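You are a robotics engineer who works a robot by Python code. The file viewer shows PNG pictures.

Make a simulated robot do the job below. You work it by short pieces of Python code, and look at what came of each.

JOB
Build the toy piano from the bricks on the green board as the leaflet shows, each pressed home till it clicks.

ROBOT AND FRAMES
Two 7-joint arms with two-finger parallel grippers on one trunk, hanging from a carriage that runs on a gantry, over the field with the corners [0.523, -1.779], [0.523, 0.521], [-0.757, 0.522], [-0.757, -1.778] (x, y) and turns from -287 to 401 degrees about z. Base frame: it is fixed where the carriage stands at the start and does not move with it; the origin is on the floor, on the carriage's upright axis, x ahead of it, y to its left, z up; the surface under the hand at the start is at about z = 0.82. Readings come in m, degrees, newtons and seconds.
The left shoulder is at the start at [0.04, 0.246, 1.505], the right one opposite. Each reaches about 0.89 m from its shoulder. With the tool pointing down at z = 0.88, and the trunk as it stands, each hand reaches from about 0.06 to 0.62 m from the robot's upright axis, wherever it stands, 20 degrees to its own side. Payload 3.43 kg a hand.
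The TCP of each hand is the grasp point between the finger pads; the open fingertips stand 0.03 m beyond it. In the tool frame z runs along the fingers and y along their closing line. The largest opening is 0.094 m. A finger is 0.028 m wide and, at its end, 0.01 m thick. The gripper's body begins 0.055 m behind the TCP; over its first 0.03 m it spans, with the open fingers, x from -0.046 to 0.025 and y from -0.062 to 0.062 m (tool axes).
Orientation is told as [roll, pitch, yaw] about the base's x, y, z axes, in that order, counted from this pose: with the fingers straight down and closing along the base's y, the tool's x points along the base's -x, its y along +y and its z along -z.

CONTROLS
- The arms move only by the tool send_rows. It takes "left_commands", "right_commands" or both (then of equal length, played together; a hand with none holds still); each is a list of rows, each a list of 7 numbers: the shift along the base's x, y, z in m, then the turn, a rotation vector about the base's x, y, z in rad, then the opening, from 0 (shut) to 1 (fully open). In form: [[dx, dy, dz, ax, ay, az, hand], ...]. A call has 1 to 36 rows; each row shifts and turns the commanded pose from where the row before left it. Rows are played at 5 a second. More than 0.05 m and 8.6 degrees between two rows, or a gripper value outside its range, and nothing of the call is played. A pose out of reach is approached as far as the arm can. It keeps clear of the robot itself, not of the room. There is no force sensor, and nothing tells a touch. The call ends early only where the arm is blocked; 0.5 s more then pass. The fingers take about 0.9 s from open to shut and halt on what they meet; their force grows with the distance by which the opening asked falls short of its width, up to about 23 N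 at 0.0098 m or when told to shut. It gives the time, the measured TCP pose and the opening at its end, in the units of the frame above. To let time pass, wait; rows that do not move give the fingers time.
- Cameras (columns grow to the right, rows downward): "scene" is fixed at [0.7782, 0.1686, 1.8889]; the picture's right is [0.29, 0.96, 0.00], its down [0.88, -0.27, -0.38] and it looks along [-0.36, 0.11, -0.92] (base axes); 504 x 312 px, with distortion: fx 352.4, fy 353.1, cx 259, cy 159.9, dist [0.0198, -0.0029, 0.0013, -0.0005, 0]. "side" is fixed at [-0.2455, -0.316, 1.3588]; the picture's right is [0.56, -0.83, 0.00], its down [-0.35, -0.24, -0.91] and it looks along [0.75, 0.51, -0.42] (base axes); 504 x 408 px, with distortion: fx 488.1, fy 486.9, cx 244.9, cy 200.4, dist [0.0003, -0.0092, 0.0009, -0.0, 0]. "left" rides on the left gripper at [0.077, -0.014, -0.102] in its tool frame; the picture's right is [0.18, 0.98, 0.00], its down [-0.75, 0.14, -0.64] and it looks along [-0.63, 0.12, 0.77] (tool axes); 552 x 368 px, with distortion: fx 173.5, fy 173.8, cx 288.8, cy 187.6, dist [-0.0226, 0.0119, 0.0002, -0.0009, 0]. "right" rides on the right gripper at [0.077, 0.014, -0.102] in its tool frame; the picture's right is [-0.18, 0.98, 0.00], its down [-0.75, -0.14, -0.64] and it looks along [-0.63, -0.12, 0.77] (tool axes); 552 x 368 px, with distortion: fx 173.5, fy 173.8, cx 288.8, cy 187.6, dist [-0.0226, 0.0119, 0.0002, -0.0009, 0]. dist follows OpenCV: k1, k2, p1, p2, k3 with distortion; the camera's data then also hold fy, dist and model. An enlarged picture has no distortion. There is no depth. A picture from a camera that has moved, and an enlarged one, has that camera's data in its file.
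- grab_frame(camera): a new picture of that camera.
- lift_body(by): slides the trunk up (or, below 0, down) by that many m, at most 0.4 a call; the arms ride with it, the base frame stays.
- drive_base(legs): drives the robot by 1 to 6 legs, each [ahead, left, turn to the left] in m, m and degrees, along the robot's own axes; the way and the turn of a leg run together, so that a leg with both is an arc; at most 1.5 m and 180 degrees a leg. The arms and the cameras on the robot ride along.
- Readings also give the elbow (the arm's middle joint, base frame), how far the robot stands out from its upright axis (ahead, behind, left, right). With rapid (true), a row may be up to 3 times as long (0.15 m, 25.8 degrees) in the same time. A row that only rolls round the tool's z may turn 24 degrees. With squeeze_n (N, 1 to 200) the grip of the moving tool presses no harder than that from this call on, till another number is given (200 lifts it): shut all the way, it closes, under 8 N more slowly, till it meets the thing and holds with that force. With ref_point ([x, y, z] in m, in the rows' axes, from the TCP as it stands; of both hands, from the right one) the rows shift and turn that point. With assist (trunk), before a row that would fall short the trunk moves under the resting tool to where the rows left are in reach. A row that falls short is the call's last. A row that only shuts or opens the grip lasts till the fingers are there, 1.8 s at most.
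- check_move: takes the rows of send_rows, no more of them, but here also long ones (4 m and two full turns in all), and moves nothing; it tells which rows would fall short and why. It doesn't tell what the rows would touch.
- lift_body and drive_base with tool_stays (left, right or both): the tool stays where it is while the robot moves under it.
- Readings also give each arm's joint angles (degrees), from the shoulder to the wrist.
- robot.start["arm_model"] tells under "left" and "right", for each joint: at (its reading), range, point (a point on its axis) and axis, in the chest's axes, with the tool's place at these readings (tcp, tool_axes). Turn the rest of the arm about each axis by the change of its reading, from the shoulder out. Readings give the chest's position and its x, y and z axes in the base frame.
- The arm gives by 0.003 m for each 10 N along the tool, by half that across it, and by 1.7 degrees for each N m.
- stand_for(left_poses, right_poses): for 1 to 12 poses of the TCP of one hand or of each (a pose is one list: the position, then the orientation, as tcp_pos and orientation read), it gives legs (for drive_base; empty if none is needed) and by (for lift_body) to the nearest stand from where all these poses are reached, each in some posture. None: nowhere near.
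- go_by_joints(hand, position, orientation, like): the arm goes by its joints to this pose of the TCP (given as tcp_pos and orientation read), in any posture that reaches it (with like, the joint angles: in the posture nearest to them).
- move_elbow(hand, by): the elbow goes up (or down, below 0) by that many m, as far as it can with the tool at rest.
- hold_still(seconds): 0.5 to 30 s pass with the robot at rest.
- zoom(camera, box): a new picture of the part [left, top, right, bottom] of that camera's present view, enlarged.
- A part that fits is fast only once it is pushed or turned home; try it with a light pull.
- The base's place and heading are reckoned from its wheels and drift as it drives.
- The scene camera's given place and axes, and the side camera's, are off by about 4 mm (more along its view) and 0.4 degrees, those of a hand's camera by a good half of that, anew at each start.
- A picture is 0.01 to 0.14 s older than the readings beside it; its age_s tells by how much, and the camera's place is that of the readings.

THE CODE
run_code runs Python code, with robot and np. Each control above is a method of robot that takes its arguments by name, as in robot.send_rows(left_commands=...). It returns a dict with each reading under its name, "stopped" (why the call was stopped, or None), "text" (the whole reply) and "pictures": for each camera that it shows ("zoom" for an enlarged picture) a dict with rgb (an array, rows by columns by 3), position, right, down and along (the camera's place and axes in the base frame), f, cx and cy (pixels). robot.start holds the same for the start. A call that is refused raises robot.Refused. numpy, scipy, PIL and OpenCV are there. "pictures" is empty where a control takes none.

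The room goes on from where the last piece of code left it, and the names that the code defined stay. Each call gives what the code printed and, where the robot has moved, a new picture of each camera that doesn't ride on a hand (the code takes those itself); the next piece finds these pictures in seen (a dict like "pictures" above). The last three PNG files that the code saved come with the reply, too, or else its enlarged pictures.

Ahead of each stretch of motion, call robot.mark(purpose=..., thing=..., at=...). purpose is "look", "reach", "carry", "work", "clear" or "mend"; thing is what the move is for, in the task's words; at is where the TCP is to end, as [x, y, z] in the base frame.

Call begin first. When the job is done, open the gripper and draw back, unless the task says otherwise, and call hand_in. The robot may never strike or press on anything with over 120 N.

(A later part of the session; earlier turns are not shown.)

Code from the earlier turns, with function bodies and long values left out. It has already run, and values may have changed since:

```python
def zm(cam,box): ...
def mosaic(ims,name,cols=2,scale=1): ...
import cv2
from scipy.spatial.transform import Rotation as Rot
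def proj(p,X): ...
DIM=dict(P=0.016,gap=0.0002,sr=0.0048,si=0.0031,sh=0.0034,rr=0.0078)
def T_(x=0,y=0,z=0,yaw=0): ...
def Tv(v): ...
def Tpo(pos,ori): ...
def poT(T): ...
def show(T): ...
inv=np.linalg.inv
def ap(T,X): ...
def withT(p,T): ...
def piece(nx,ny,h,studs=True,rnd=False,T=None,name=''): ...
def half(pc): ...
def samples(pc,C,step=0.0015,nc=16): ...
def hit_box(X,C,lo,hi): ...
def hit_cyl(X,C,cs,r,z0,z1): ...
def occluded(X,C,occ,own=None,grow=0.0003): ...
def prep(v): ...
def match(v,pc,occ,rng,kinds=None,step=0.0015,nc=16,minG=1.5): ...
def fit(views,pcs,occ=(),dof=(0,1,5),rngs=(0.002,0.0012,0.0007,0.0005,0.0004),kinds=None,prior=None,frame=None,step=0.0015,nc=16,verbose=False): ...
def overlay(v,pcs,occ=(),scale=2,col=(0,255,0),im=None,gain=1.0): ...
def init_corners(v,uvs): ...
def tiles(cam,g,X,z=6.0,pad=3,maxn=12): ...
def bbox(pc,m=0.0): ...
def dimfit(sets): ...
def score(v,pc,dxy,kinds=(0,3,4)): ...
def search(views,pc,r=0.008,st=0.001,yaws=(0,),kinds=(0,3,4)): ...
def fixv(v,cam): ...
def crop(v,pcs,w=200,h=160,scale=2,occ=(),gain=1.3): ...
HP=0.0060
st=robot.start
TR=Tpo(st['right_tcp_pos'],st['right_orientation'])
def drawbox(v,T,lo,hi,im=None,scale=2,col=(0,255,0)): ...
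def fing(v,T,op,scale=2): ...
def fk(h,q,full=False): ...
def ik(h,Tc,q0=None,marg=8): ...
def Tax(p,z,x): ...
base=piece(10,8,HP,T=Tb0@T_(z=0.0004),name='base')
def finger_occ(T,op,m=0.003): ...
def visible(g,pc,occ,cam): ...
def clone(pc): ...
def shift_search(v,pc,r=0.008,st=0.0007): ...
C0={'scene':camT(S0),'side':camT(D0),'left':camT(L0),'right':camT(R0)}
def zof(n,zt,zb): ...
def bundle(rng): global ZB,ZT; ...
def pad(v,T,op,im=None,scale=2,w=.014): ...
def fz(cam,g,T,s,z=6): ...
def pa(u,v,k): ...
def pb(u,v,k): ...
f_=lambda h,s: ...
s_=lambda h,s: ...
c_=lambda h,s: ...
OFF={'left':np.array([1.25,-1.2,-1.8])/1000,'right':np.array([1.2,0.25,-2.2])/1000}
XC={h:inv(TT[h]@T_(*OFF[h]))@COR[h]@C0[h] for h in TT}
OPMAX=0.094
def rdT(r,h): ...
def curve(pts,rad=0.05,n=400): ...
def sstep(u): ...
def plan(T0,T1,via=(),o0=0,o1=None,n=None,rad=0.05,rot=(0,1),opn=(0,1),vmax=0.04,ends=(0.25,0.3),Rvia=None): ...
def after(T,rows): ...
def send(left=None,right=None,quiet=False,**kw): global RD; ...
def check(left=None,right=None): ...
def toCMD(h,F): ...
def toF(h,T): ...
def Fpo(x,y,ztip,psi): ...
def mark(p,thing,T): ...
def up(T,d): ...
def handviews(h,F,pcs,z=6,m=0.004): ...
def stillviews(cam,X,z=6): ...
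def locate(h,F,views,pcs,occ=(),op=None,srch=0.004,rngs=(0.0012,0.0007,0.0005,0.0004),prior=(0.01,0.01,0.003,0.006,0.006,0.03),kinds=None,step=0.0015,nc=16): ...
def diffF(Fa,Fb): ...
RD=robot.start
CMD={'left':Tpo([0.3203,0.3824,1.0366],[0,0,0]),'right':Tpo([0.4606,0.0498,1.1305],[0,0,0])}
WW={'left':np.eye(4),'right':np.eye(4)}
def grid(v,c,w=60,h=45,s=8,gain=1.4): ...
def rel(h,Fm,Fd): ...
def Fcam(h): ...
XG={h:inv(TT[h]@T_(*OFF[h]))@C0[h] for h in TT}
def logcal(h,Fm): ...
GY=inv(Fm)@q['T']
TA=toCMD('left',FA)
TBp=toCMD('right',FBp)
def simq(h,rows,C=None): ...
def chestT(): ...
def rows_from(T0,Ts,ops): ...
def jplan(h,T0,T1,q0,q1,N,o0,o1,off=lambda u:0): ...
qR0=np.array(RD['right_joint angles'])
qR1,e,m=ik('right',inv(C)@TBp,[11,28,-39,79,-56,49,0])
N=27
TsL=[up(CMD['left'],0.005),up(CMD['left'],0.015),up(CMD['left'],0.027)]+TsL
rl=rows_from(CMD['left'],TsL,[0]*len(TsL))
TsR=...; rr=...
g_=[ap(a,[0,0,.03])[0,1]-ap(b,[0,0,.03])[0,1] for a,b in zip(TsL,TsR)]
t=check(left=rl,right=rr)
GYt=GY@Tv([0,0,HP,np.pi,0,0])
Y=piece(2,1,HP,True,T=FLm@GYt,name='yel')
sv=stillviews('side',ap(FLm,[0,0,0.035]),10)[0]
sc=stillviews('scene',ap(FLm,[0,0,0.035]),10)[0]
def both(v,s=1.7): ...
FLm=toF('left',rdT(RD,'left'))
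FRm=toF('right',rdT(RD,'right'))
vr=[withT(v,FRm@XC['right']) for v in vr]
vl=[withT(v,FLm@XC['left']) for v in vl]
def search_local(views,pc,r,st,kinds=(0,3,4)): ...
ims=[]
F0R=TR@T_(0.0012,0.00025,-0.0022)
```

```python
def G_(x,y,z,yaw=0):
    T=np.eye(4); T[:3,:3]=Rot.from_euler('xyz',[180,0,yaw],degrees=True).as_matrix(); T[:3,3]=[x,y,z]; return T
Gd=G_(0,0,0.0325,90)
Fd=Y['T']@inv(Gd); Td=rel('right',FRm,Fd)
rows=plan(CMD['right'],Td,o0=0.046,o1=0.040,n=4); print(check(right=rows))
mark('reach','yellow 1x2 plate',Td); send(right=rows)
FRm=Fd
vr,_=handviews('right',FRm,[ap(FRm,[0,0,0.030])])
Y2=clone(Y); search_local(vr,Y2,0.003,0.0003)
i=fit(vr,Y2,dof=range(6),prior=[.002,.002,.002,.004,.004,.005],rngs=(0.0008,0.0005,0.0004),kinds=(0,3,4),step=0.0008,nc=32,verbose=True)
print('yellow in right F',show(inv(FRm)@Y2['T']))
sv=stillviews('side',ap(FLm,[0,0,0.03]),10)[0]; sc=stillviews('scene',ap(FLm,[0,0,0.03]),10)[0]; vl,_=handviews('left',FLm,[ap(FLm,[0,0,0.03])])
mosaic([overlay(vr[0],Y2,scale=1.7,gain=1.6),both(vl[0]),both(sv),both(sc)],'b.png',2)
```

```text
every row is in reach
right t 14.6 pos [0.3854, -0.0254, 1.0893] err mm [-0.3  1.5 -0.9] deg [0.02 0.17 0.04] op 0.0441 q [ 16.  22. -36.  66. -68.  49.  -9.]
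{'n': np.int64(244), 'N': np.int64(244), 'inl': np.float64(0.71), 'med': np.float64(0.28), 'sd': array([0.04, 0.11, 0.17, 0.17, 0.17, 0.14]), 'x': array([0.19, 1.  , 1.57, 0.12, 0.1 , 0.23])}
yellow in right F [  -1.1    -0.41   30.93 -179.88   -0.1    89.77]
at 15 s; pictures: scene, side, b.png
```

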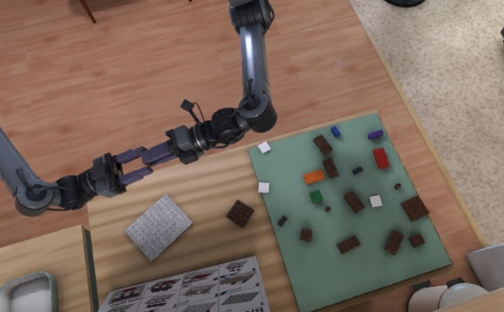

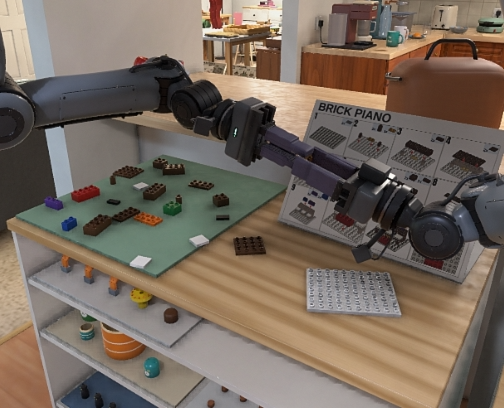

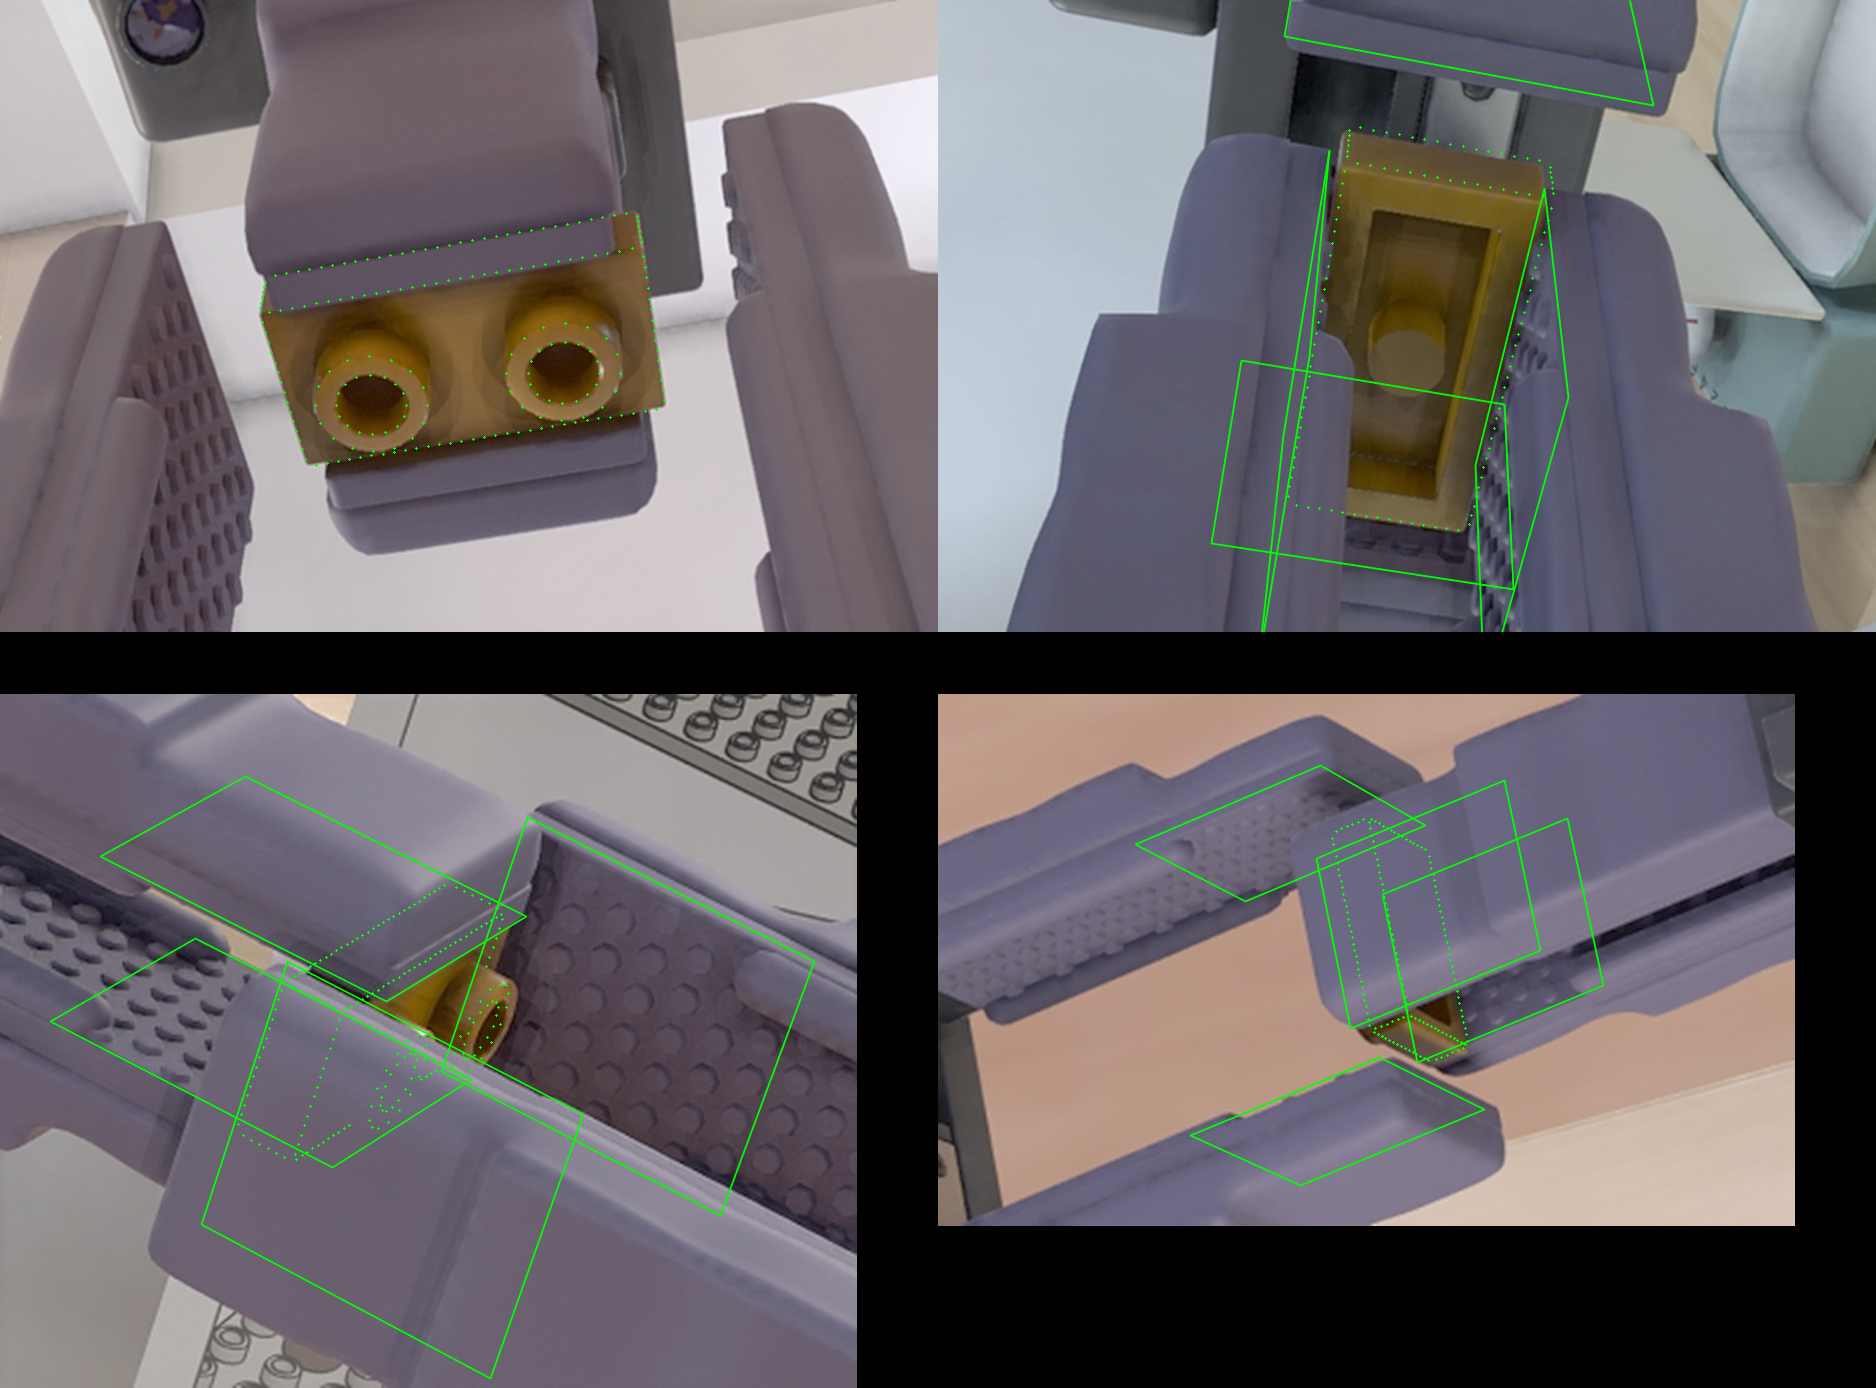

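```python
Gprev=inv(FRm)@Y2['T']
Fd=FRm@T_(0,0,-0.0008); Td=rel('right',FRm,Fd)
rows=plan(CMD['right'],Td,o0=0.040,n=1); mark('reach','yellow 1x2 plate',Td); send(right=rows)
vr,_=handviews('right',FRm,[ap(FRm,[0,0,0.030])])
Y3=clone(Y2); search_local(vr,Y3,0.003,0.0003)
i=fit(vr,Y3,dof=range(6),prior=[.002,.002,.002,.004,.004,.005],rngs=(0.0008,0.0005,0.0004),kinds=(0,3,4),step=0.0008,nc=32,verbose=True)
print('yellow in right F',show(inv(FRm)@Y3['T']))
```

```text
right t 15.2 pos [0.385, -0.0262, 1.09] err mm [-0.7  1.5  0. ] deg [0.02 0.2  0.04] op 0.0397 q [ 16.  22. -36.  67. -68.  49.  -9.]
{'n': np.int64(225), 'N': np.int64(225), 'inl': np.float64(0.75), 'med': np.float64(0.28), 'sd': array([0.06, 0.15, 0.23, 0.17, 0.18, 0.14]), 'x': array([-0.21, -0.48, -0.78,  0.04,  0.05,  0.04])}
yellow in right F [  -0.08   -0.92   31.71 -179.84   -0.15   89.73]
at 15 s; pictures: scene, side, 218_zoom.png
```

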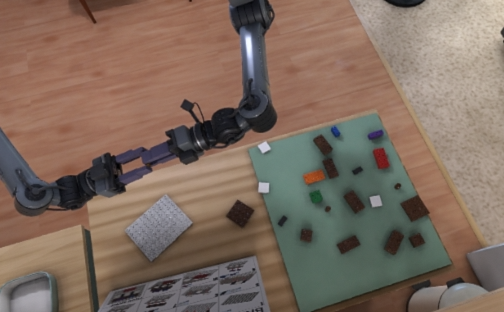

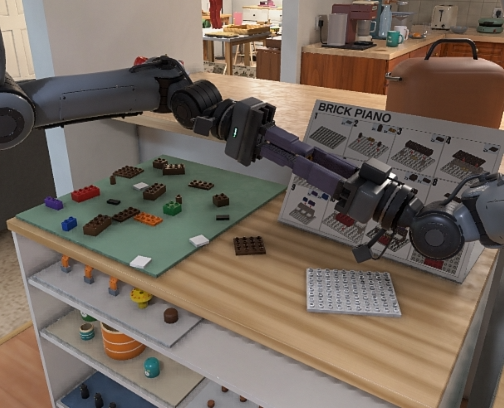

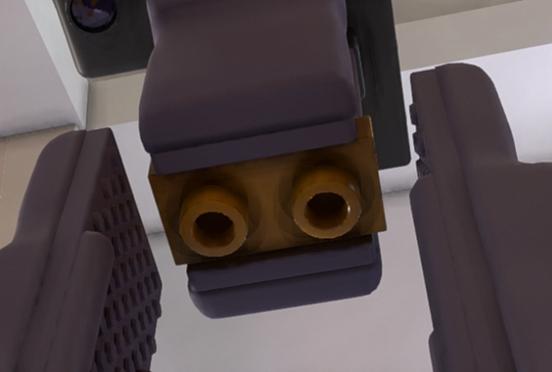

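```python
HIST=[]
mark('reach','yellow 1x2 plate',CMD['right']); send(right=[[0,0,0,0,0,0,0]],squeeze_n=20); HIST.append(RD)
vr,_=handviews('right',FRm,[ap(FRm,[0,0,0.030])])
Y4=clone(Y3); search_local(vr,Y4,0.002,0.0003)
i=fit(vr,Y4,dof=range(6),prior=[.002,.002,.002,.004,.004,.005],rngs=(0.0008,0.0005,0.0004),kinds=(0,3,4),step=0.0008,nc=32,verbose=True)
print('yellow in right F',show(inv(FRm)@Y4['T'])); print(RD['left_opening'],RD['right_opening'],RD['chest position'])
mosaic([overlay(vr[0],Y4,scale=1.7,gain=1.6)],'b.png',1)
```

```text
right t 16.2 pos [0.3864, -0.0269, 1.0901] err mm [0.7 0.8 0.1] deg [ 0.02  0.17 -0.06] op 0.0314 q [ 16.  22. -36.  67. -68.  50.  -9.]
{'n': np.int64(232), 'N': np.int64(244), 'inl': np.float64(0.69), 'med': np.float64(0.35), 'sd': array([0.04, 0.13, 0.2 , 0.18, 0.18, 0.15]), 'x': array([-0.  , -0.32, -0.69,  0.02,  0.06,  0.04])}
yellow in right F [  -0.3     0.07   32.41 -179.82   -0.21   89.69]
0.0151 0.0314 [0.0001, -0.0005, 1.5052]
at 16 s; pictures: scene, side, b.png
```

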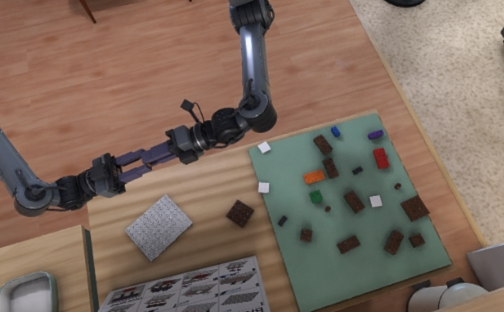

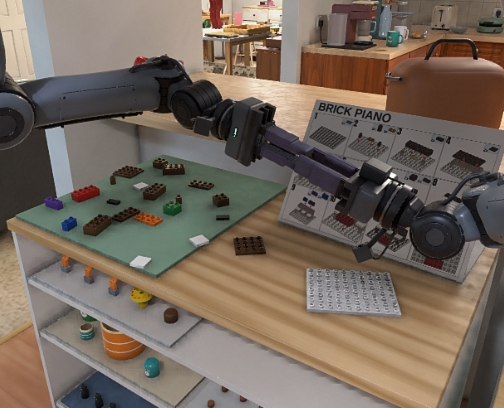

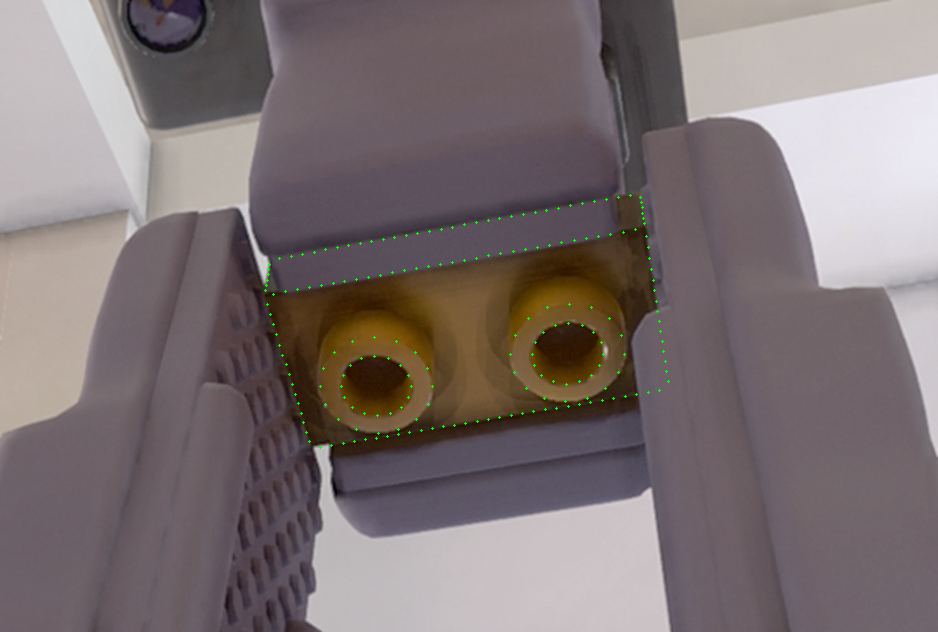

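```python
GR=inv(FRm)@Y4['T']; P_=DIM['P']
def site(i,j,z,yaw=0): return base['T']@T_((i-4.5)*DIM['P'],(3.5-j)*DIM['P'],z,yaw)
Tg=site(4.5,3,HP)
Fh=up(Tg,0.0042+0.008)@inv(G_(GR[0,3],0,GR[2,3],90))
if abs(poT(Fh)[1][2]-28)>10: Fh=up(Tg@T_(yaw=180),0.0122)@inv(G_(GR[0,3],0,GR[2,3],90))
TRh=toCMD('right',Fh); print(poT(TRh))
C=chestT(); qL0=np.array(RD['left_joint angles']); qR0=np.array(RD['right_joint angles'])
TLw=Tpo([0.352,0.508,1.05],[0,0,5])
TLb=CMD['left']@T_(0,0,-0.03); qLb=ik('left',inv(C)@TLb,qL0)[0]
qL1,e,m=ik('left',inv(C)@TLw,[-10,10,30,105,5,-100,-30]); print(qL1.round(),e,m)
qR1,e,m=ik('right',inv(C)@TRh,[30,-5,-20,50,0,-80,0]); print(qR1.round(),e,m)
N=27
_,TsL=jplan('left',TLb,TLw,qLb,qL1,N,0,0,off=lambda u:np.array([-0.08*np.sin(np.pi*u),0.03*np.sin(np.pi*u**0.6),0]))
TsL=[CMD['left']@T_(0,0,-z) for z in(0.005,0.015,0.027)]+TsL
rl=rows_from(CMD['left'],TsL,np.r_[[0.026]*3,np.linspace(0.026,0.032,N)])
_,TsR=jplan('right',CMD['right'],TRh,qR0,qR1,N+1,0,0,off=lambda u:np.array([-0.09*np.sin(np.pi*u),-0.02*np.sin(np.pi*u),0.03*np.sin(np.pi*u**2)]))
TsR=[CMD['right']]*2+TsR; rr=rows_from(CMD['right'],TsR,[0]*len(TsR))
for k in range(0,N+3,2): print(k,ap(TsL[k],[0,0,.03])[0].round(3),ap(TsR[k],[0,0,.03])[0].round(3),'cam',ap(TsR[k],[0.077,0,-.1])[0].round(3))
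for r in(rl,rr): print(np.linalg.norm(r[:,:3],axis=1).max(),np.degrees(np.linalg.norm(r[:,3:6],axis=1).max()))
t=check(left=rl,right=rr); print(t)
```

```text
(array([ 0.485 , -0.0575,  0.8716]), array([ 0.    ,  0.    , 28.1442]))
[   0.    6.   34.  102.   16. -107.  -45.] 0.0004799459677137616 8.41741332202686
[ 20.  -7. -23.  52.  -6. -73.   1.] 5.8629135002334775e-05 16.404325884815677
0 [0.387 0.001 1.099] [0.386 0.001 1.098] cam [ 0.386 -0.103  0.989]
2 [0.387 0.022 1.105] [0.385 0.002 1.097] cam [ 0.386 -0.103  0.988]
4 [0.395 0.035 1.103] [0.385 0.008 1.086] cam [ 0.385 -0.102  0.983]
6 [0.419 0.056 1.098] [0.387 0.018 1.065] cam [ 0.383 -0.102  0.973]
8 [0.457 0.095 1.093] [0.393 0.028 1.034] cam [ 0.38  -0.104  0.962]
10 [0.498 0.16  1.089] [0.405 0.031 1.002] cam [ 0.378 -0.109  0.953]
12 [0.524 0.239 1.085] [0.422 0.027 0.973] cam [ 0.378 -0.116  0.95 ]
14 [0.529 0.322 1.081] [0.441 0.015 0.948] cam [ 0.379 -0.123  0.951]
16 [0.515 0.401 1.072] [ 0.46  -0.001  0.926] cam [ 0.382 -0.128  0.956]
18 [0.484 0.465 1.06 ] [ 0.476 -0.019  0.906] cam [ 0.388 -0.129  0.962]
20 [0.444 0.507 1.046] [ 0.487 -0.036  0.887] cam [ 0.395 -0.125  0.968]
22 [0.403 0.524 1.032] [ 0.491 -0.049  0.868] cam [ 0.403 -0.117  0.971]
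24 [0.375 0.522 1.024] [ 0.49  -0.055  0.854] cam [ 0.41  -0.107  0.971]
26 [0.36  0.514 1.021] [ 0.487 -0.057  0.846] cam [ 0.414 -0.099  0.972]
28 [0.353 0.509 1.02 ] [ 0.485 -0.057  0.842] cam [ 0.417 -0.094  0.972]
0.03815278755392392 10.010390382622248
0.015097555444898518 6.614548754503737
every row is in reach
at 16 s; pictures: scene, side
```

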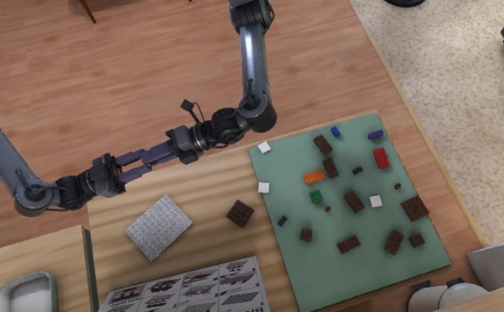

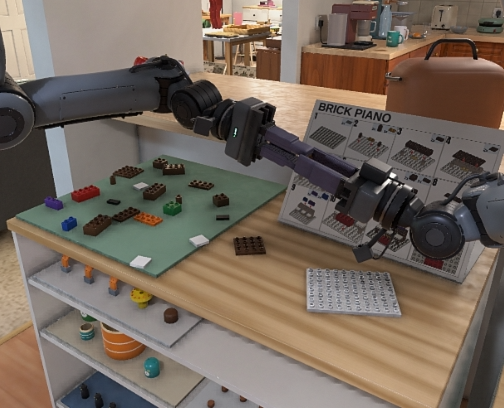

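```python
N=33
_,TsL=jplan('left',TLb,TLw,qLb,qL1,N,0,0,off=lambda u:np.array([-0.12*np.sin(np.pi*u),0.02*np.sin(np.pi*u**0.6),0]))
TsL=[CMD['left']@T_(0,0,-z) for z in(0.005,0.015,0.027)]+TsL
rl=rows_from(CMD['left'],TsL,np.r_[[0.026]*3,np.linspace(0.026,0.032,N)])
_,TsR=jplan('right',CMD['right'],TRh,qR0,qR1,N,0,0,off=lambda u:np.array([-0.09*np.sin(np.pi*u),-0.02*np.sin(np.pi*u),0.03*np.sin(np.pi*u**2)]))
TsR=[CMD['right']]*3+TsR; rr=rows_from(CMD['right'],TsR,[0]*len(TsR))
mx=max(np.degrees(np.linalg.norm(r[:,3:6],axis=1).max()) for r in(rl,rr)); t=check(left=rl,right=rr); print(mx,t)
if t.startswith('every') and mx<8.55:
    mark('clear','yellow 1x2 plate',CMD['left']); send(left=[[0,0,0,0,0,0,0.026/OPMAX]],squeeze_n=200); print(RD['right_opening'])
    if 0.029<RD['right_opening']<0.033:
        mark('carry','yellow 1x2 plate',TRh); send(left=rl,right=rr); HIST.append(RD)
        F=toF('right',rdT(RD,'right'))
        V,g=handviews('right',F,[base],z=4.5)
        print(len(V)); Y['T']=F@GR
        Fm,V=locate('right',F,V,[base],occ=[Y],srch=0.003,kinds=(0,3,4),nc=12)
        vr,_=handviews('right',Fm,[ap(Fm,[0,0,0.033])]); Y['T']=Fm@GR
        sv=stillviews('side',ap(Fm,[0,0,0.035]),8)[0]
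        mosaic([overlay(vr[0],[Y,base],scale=1.7,gain=1.4),pad(sv,Fm,0.033,overlay(sv,[Y,base],scale=1.7),1.7,.0135)],'b.png',2)
```

```text
8.322246044824704 every row is in reach
left t 17.0 pos [0.3868, 0.0248, 1.1044] err mm [-0.1  0.1 -1.1] deg [0.1 0.2 0.1] op 0.026 q [  7.  19. -15.  92. -76.   3.  99.]
0.0314
left t 24.6 pos [0.3506, 0.5073, 1.0481] err mm [-1.4 -0.7 -1.9] deg [-0.2  -0.02 -0.1 ] op 0.0309 q [  2.  66. -12.  94. -81. -24. 100.]
right t 24.6 pos [0.4857, -0.0576, 0.8707] err mm [ 0.7 -0.1 -0.9] deg [-0.26 -0.14 -0.14] op 0.0314 q [ 23.  -3. -27.  50. -22. -70.  20.]
9
locate n 2688 / 2710 med 0.21 inl 0.93 dF mm [0.14 1.42 0.77] deg [0.14 0.08 0.03]
at 25 s; pictures: scene, side, b.png
```

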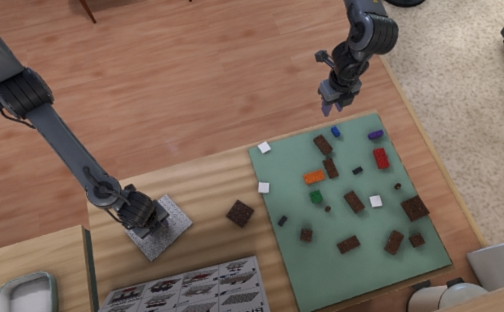

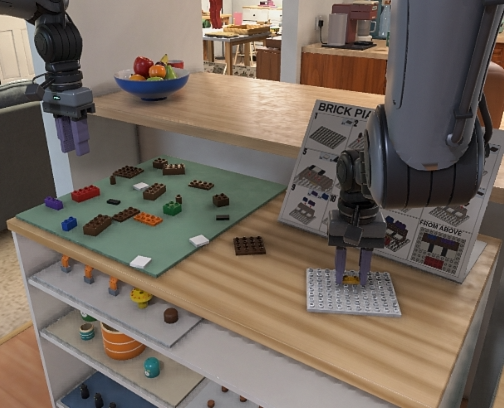

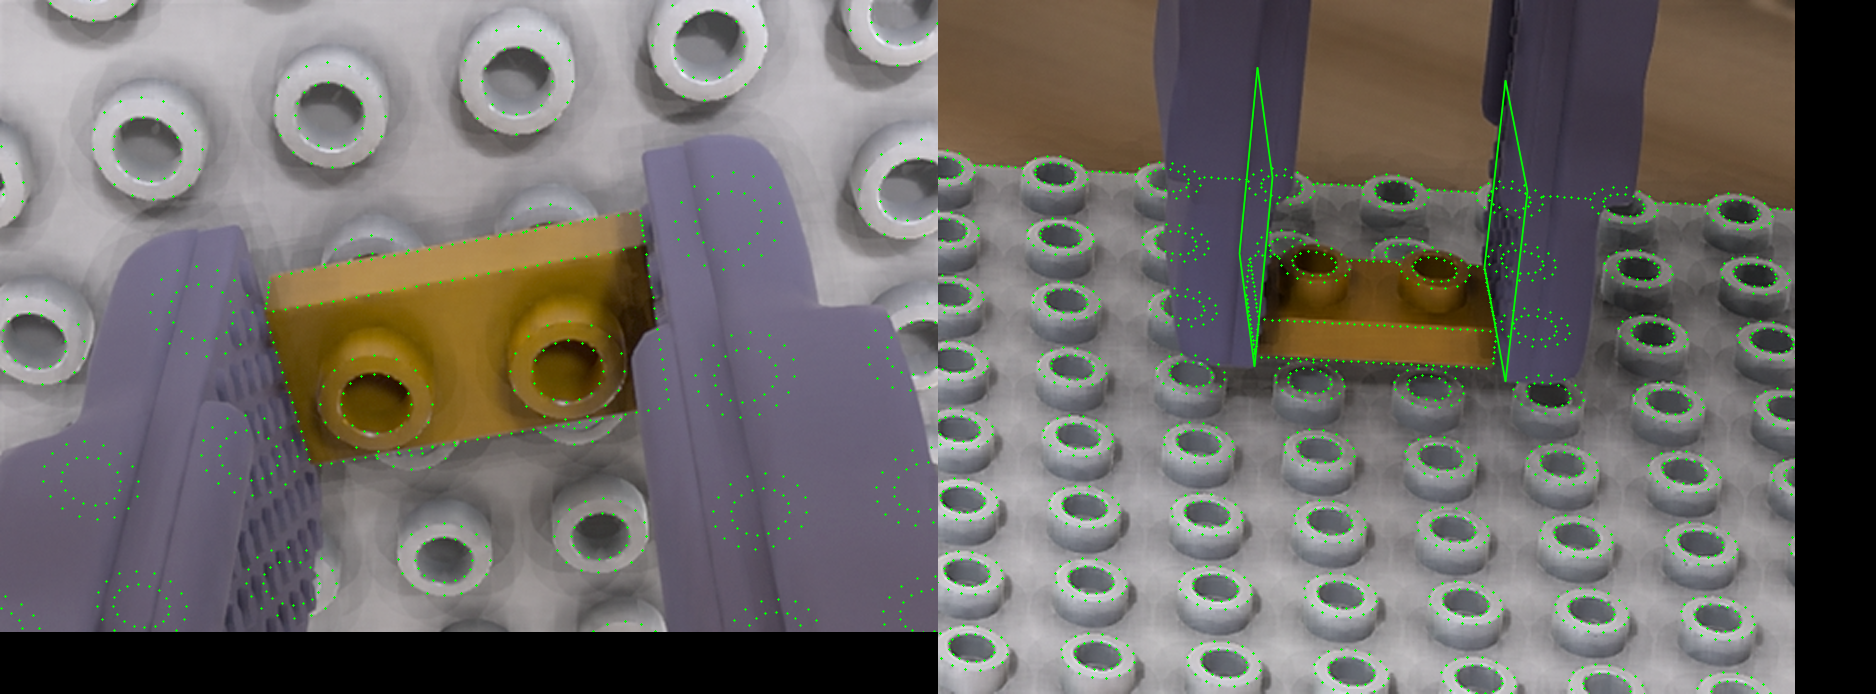

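```python
def off(T,Tg):
    D=inv(Tg)@T; e=Rot.from_matrix(D[:3,:3]).as_euler('xyz',degrees=True); e[2]=(e[2]+45)%90-45
    rv=np.degrees(np.cross([0,0,1],D[:3,2])); return np.r_[D[:3,3]*1000,rv[:2],e[2]].round(2)
oc=finger_occ(Fm,0.0329,0.0004)
i=fit(vr+[sv],Y,oc,dof=range(6),prior=[.002,.002,.002,.01,.01,.01],rngs=(0.0006,0.0004,0.0004),step=0.0008,nc=24,verbose=True)
GR=inv(Fm)@Y['T']; print('in F',show(GR),'off',off(Y['T'],Tg)); logcal('right',Fm)
if (inv(Tg)@Y['T'])[0,0]<0: Tg=Tg@T_(yaw=180)
Fd=up(Tg,0.0042+0.0015)@inv(GR); Td=rel('right',Fm,Fd); F1=Fm.copy()
rows=plan(CMD['right'],Td,o0=0,n=3); mark('carry','yellow 1x2 plate',Td); send(right=rows); HIST.append(RD)
def lookbase(h,F,held,others=(),z=4.5):
    V,g=handviews(h,F,[base],z=z)
    Fm,V=locate(h,F,V,[base]+list(others),occ=[held] if held else [],srch=0.003,kinds=(0,3,4),nc=12); logcal(h,Fm); return Fm
Y['T']=Fd@GR; Fm=lookbase('right',Fd,Y); Y['T']=Fm@GR; print('off',off(Y['T'],Tg))
```

```text
{'n': np.int64(456), 'N': np.int64(457), 'inl': np.float64(0.84), 'med': np.float64(0.39), 'sd': array([0.03, 0.04, 0.05, 0.19, 0.19, 0.15]), 'x': array([ 0.13,  0.52,  0.47,  1.08, -0.42,  0.12])}
in F [   0.22    0.2    31.94 -178.73    0.22   89.57] off [-0.85  0.86 12.54 -1.27  0.07  0.31]
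right t 25.6 pos [0.4845, -0.0593, 0.8643] err mm [ 0.5 -0.4 -0.5] deg [ 0.12 -0.08  0.27] op 0.0314 q [ 22.  -3. -28.  50. -22. -68.  20.]
locate n 2459 / 2477 med 0.23 inl 0.91 dF mm [-0.71 -0.36  0.07] deg [ 0.15 -0.07  0.38]
off [ 0.07  0.72  5.77 -0.13 -0.1   0.38]
at 26 s; pictures: scene, side, 252_zoom.png, 253_zoom.png, 254_zoom.png
```

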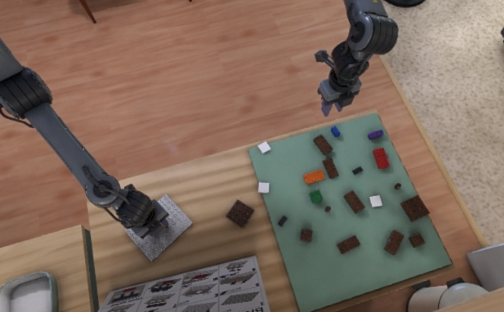

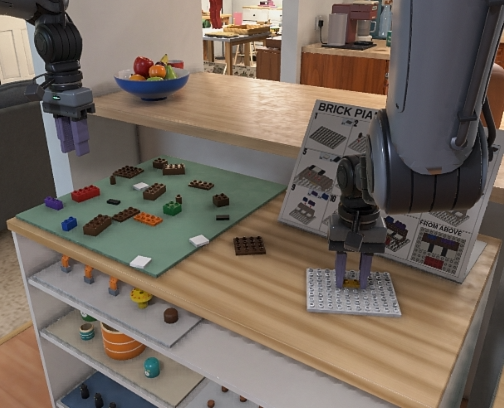

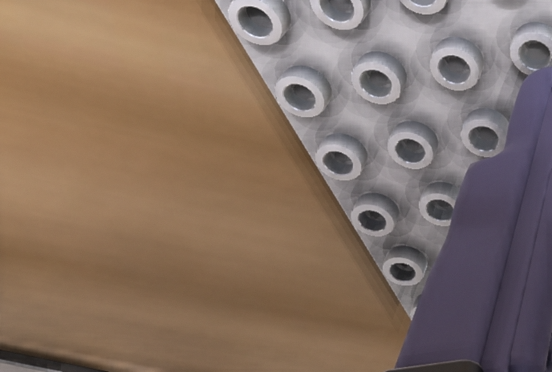

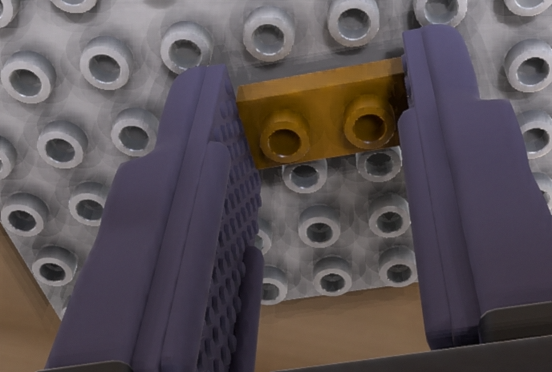

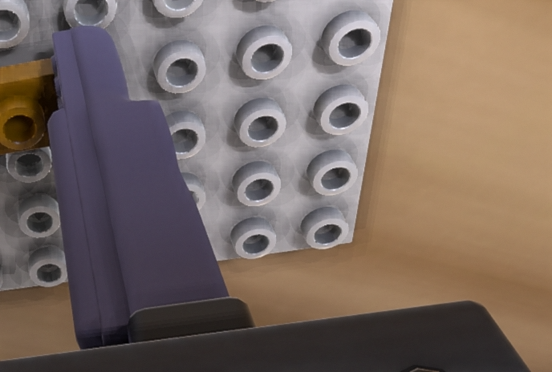

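```python
Fd=up(Tg,0.0012)@inv(GR); Td=rel('right',Fm,Fd)
T1=up(Td,0.0040)
rows=rows_from(CMD['right'],[T1,up(Td,0.0026),up(Td,0.0012),Td],[0]*4)
mark('work','yellow 1x2 plate',Td); send(right=rows); HIST.append(RD)
def stillbase(others=(),occ=()):
    global base
    V=stillviews('side',bbox(base)); qs=[clone(base)]+[clone(o) for o in others]
    i=fit(V,qs,list(occ),dof=(0,1,5),kinds=(0,3,4),nc=12,rngs=(0.0012,0.0006,0.0004)); print('base moved (side)',i['x'].round(2),'inl',round(i['inl'],2)); return qs[0]['T'],V
Fp=up(Fd,0.001); Y['T']=Fp@GR; Fm=lookbase('right',Fp,Y); Y['T']=Fm@GR; print('off',off(Y['T'],Tg),'tip above seat',(ap(Fm,[0,0,.03])[0,2]-Tg[2,3])*1000)
Tb,_=stillbase(occ=finger_occ(Fm,0.032)+[Y])
vr,_=handviews('right',Fm,[ap(Fm,[0,0,0.033])]); sv=stillviews('side',ap(Fm,[0,0,0.035]),8)[0]
q=clone(Y); i=fit(vr+[sv],q,finger_occ(Fm,0.0329,0.0004)+[base],dof=range(6),prior=[.002,.002,.002,.02,.02,.02],rngs=(0.0008,0.0004,0.0004),step=0.0008,nc=24,verbose=True); print('fit off',off(q['T'],Tg),'in F',show(inv(Fm)@q['T']))
mosaic([overlay(vr[0],[q,base],scale=1.7,gain=1.4),cv2.resize(sv['rgb'],None,fx=1.7,fy=1.7,interpolation=cv2.INTER_CUBIC)],'b.png',2)
```

```text
right t 26.5 pos [0.4852, -0.0592, 0.8623] err mm [ 0.6 -0.7  2.1] deg [ 0.19 -0.2   0.15] op 0.0314 q [ 23.  -3. -28.  49. -22. -68.  19.]
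locate n 2046 / 2184 med 0.25 inl 0.84 dF mm [ 1.32 -0.92  2.15] deg [ 0.22  0.01 -0.07]
off [-1.32 -0.78  4.35 -0.09 -0.2  -0.07] tip above seat 6.292797915546711
base moved (side) [-0.06 -0.06  0.01] inl 0.97
{'n': np.int64(446), 'N': np.int64(449), 'inl': np.float64(0.8), 'med': np.float64(0.39), 'sd': array([0.03, 0.04, 0.06, 0.22, 0.21, 0.17]), 'x': array([ 0.02,  0.06,  0.07,  0.21, -0.07,  0.18])}
fit off [-1.31 -0.72  4.42  0.12 -0.26  0.12] in F [   0.28    0.22   31.86 -178.52    0.29   89.39]
at 26 s; pictures: scene, side, b.png
```

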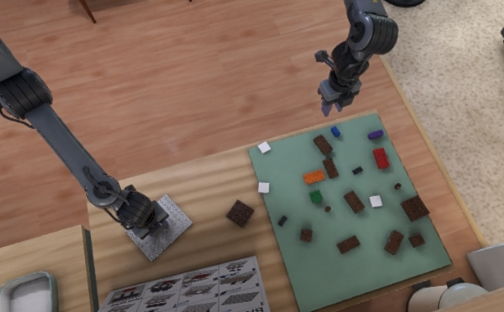

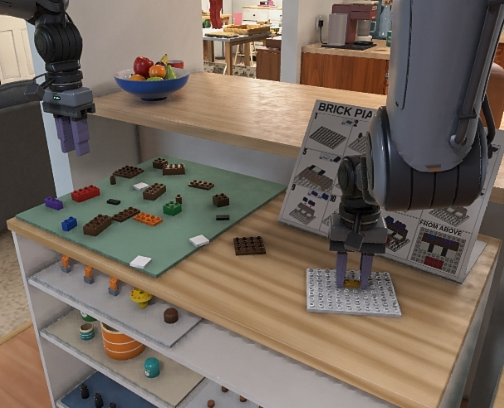

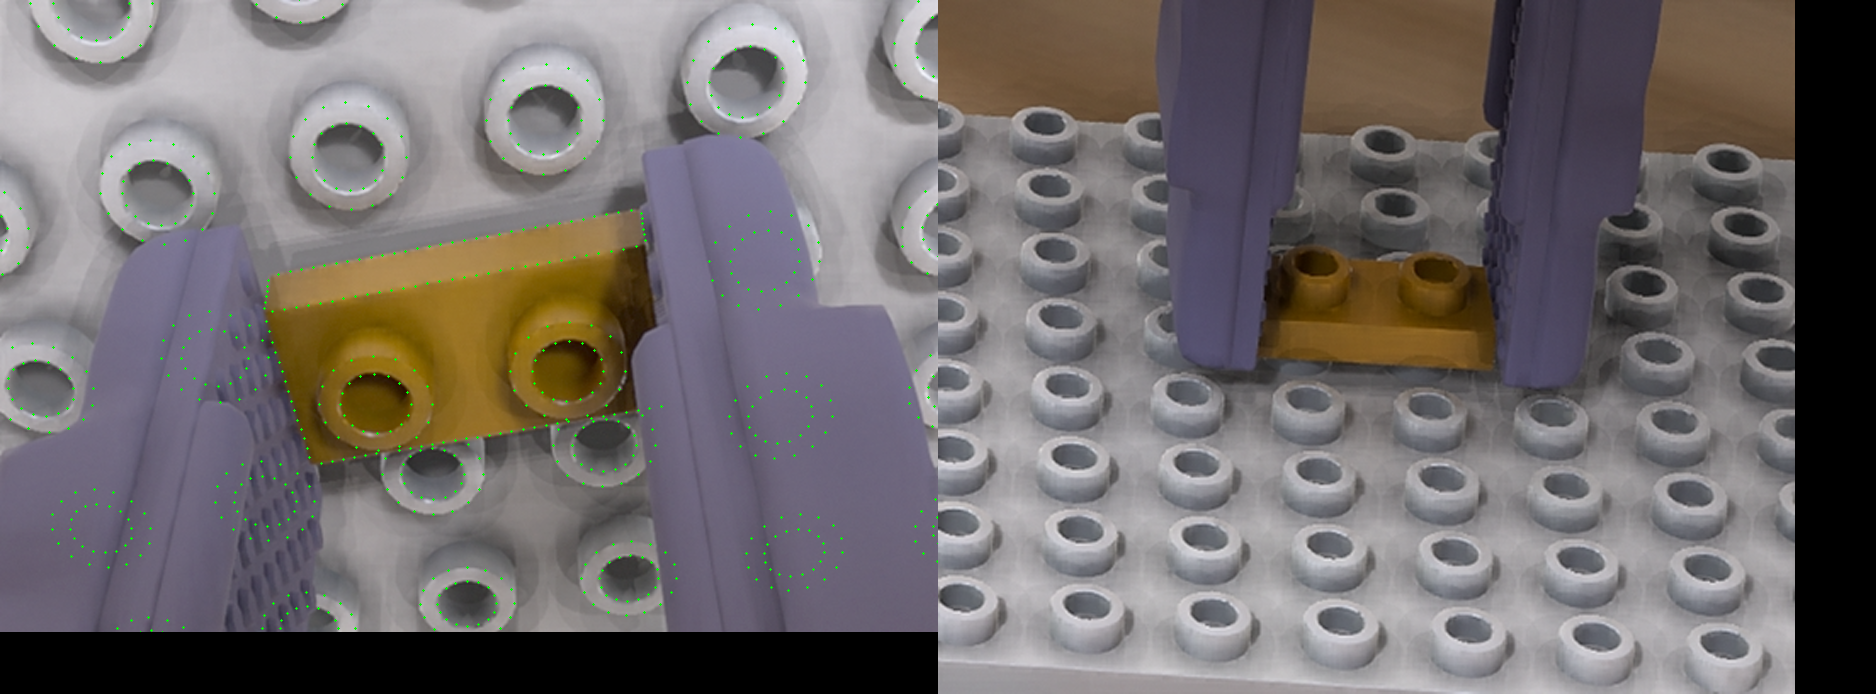

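```python
GR=inv(Fm)@q['T']; o=off(q['T'],Tg); F1=Fm.copy()
dv=Tg[:3,:3]@np.array([-o[0],-o[1],0])/1000*1.15; Td=CMD['right'].copy(); Td[:3,3]+=dv+[0,0,0.0008]
rows=plan(CMD['right'],Td,o0=0,n=3); mark('work','yellow 1x2 plate',Td); send(right=rows); HIST.append(RD)
def lookplace(h,Fp,G,pc,Tg,others=(),op=None,name='b.png'):
    op=RD[h+'_opening'] if op is None else op
    pc['T']=Fp@G; Fm=lookbase(h,Fp,pc,others); pc['T']=Fm@G
    Tb,_=stillbase(others,occ=finger_occ(Fm,op)+[pc])
    vr,_=handviews(h,Fm,[ap(pc['T'],[0,0,pc['h']*.5])]); sv=stillviews('side',ap(pc['T'],[0,0,pc['h']*.5]),8)[0]
    q=clone(pc); i=fit(vr,q,finger_occ(Fm,op+0.0015,0.0004)+[base]+list(others),dof=range(6),prior=[.001,.001,.0004,.01,.01,.01],rngs=(0.0008,0.0004,0.0004),step=0.0008,nc=24)
    print('off',off(pc['T'],Tg),'refit',off(q['T'],Tg),'inl',round(i['inl'],2),'tip above seat',round((ap(Fm,[0,0,.03])[0,2]-Tg[2,3])*1000,2))
    mosaic([overlay(vr[0],[pc,base]+list(others),scale=1.7,gain=1.4),cv2.resize(sv['rgb'],None,fx=1.7,fy=1.7,interpolation=cv2.INTER_CUBIC)],name,2)
    return Fm,q,Tb
Fp=F1.copy(); Fp[:3,3]+=dv+[0,0,-0.0005]
Fm,q,Tb=lookplace('right',Fp,GR,Y,Tg)
```

```text
right t 27.2 pos [0.4829, -0.0579, 0.8618] err mm [-0.3 -0.3  0.8] deg [ 0.1  -0.24  0.25] op 0.0314 q [ 22.  -3. -28.  49. -21. -68.  20.]
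locate n 2219 / 2240 med 0.21 inl 0.92 dF mm [ 0.14  0.04 -0.38] deg [-0.07 -0.14 -0.02]
base moved (side) [-1.26  0.14 -0.04] inl 0.96
off [ 0.1  -0.08  3.54  0.03 -0.13  0.1 ] refit [ 0.05 -0.34  3.09  0.11 -0.04 -0.1 ] inl 0.82 tip above seat 5.41
at 27 s; pictures: scene, side, b.png
```

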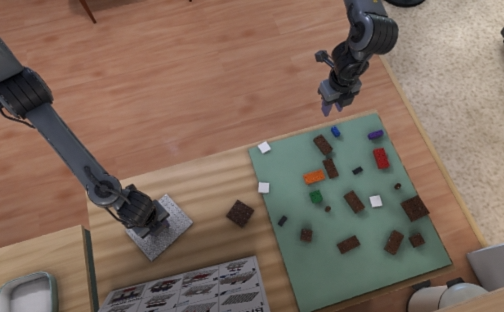

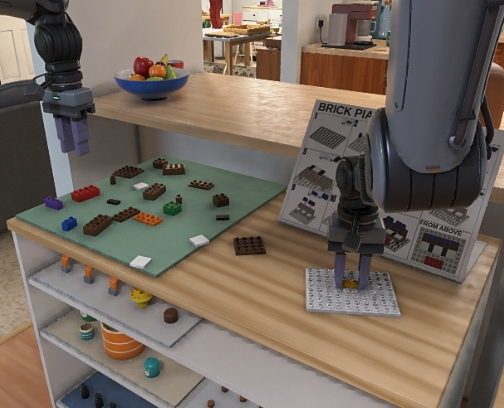

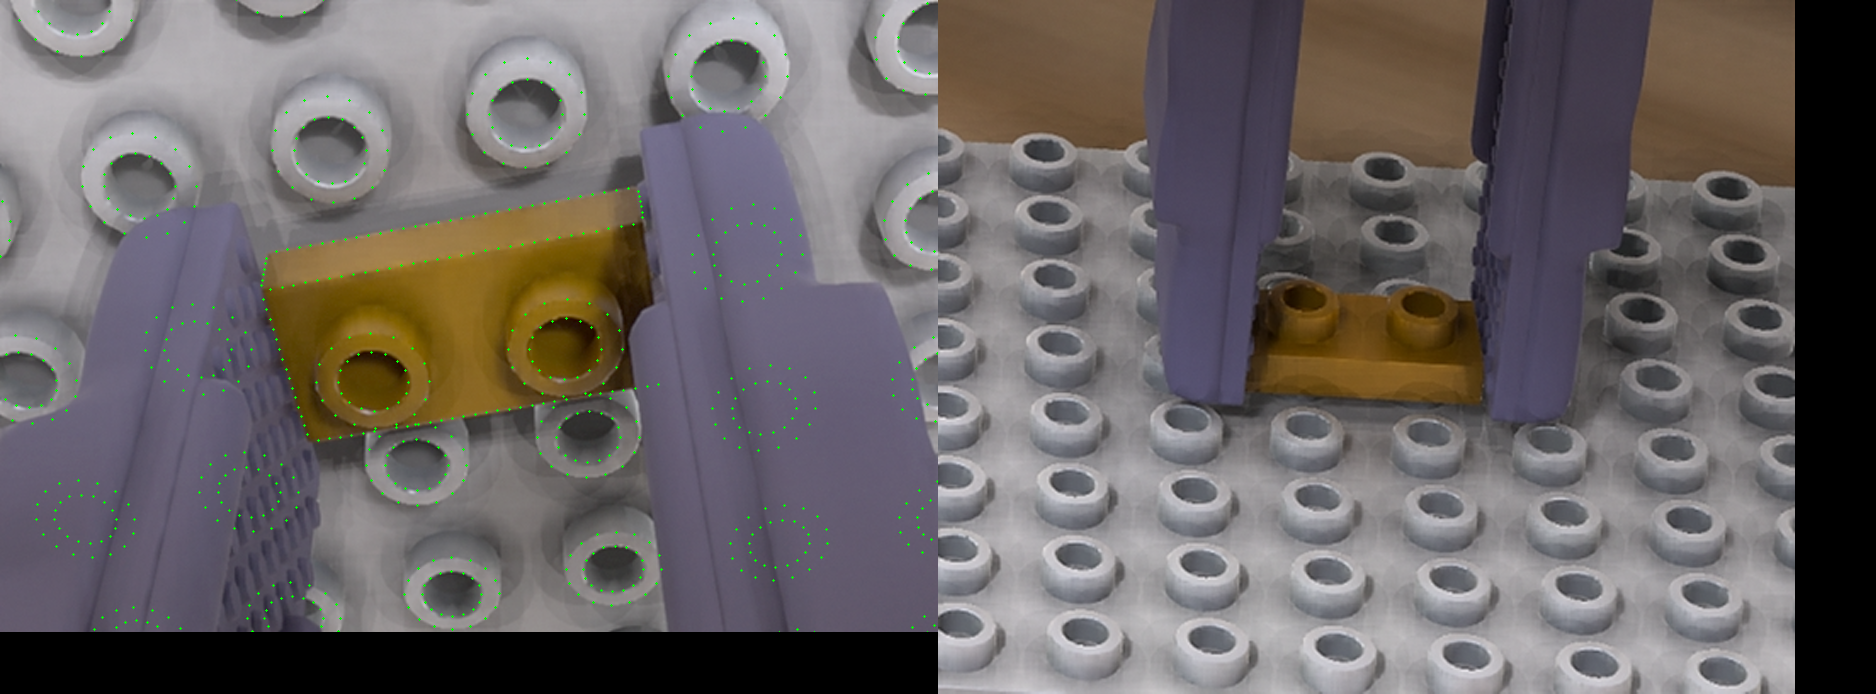

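```python
def rebase(Tb,others=()):
    D=Tb@inv(base['T']); base['T']=Tb
    for o in BUILT: o['T']=D@o['T']
    return D
BUILT=[]
D=rebase(Tb); Tg=D@Tg; Fm=D@Fm; F1=Fm.copy()
Td=up(CMD['right'],-0.0035); rows=plan(CMD['right'],Td,o0=0,n=3); mark('work','yellow 1x2 plate',Td); send(right=rows); HIST.append(RD)
Fm,q,Tb=lookplace('right',up(F1,-0.001),GR,Y,Tg)
```

```text
right t 27.9 pos [0.4838, -0.0581, 0.8604] err mm [ 0.6 -0.5  2.9] deg [0.18 0.03 0.15] op 0.0314 q [ 23.  -3. -28.  49. -21. -67.  20.]
locate n 2166 / 2180 med 0.22 inl 0.92 dF mm [ 0.19 -0.02  0.42] deg [0.03 0.23 0.08]
base moved (side) [ 0.1  -0.02 -0.01] inl 0.96
off [ 0.07 -0.14  2.97  0.22 -0.27  0.18] refit [ 0.03 -0.41  2.54 -0.01 -0.19  0.1 ] inl 0.82 tip above seat 4.83
at 28 s; pictures: scene, side, b.png
```

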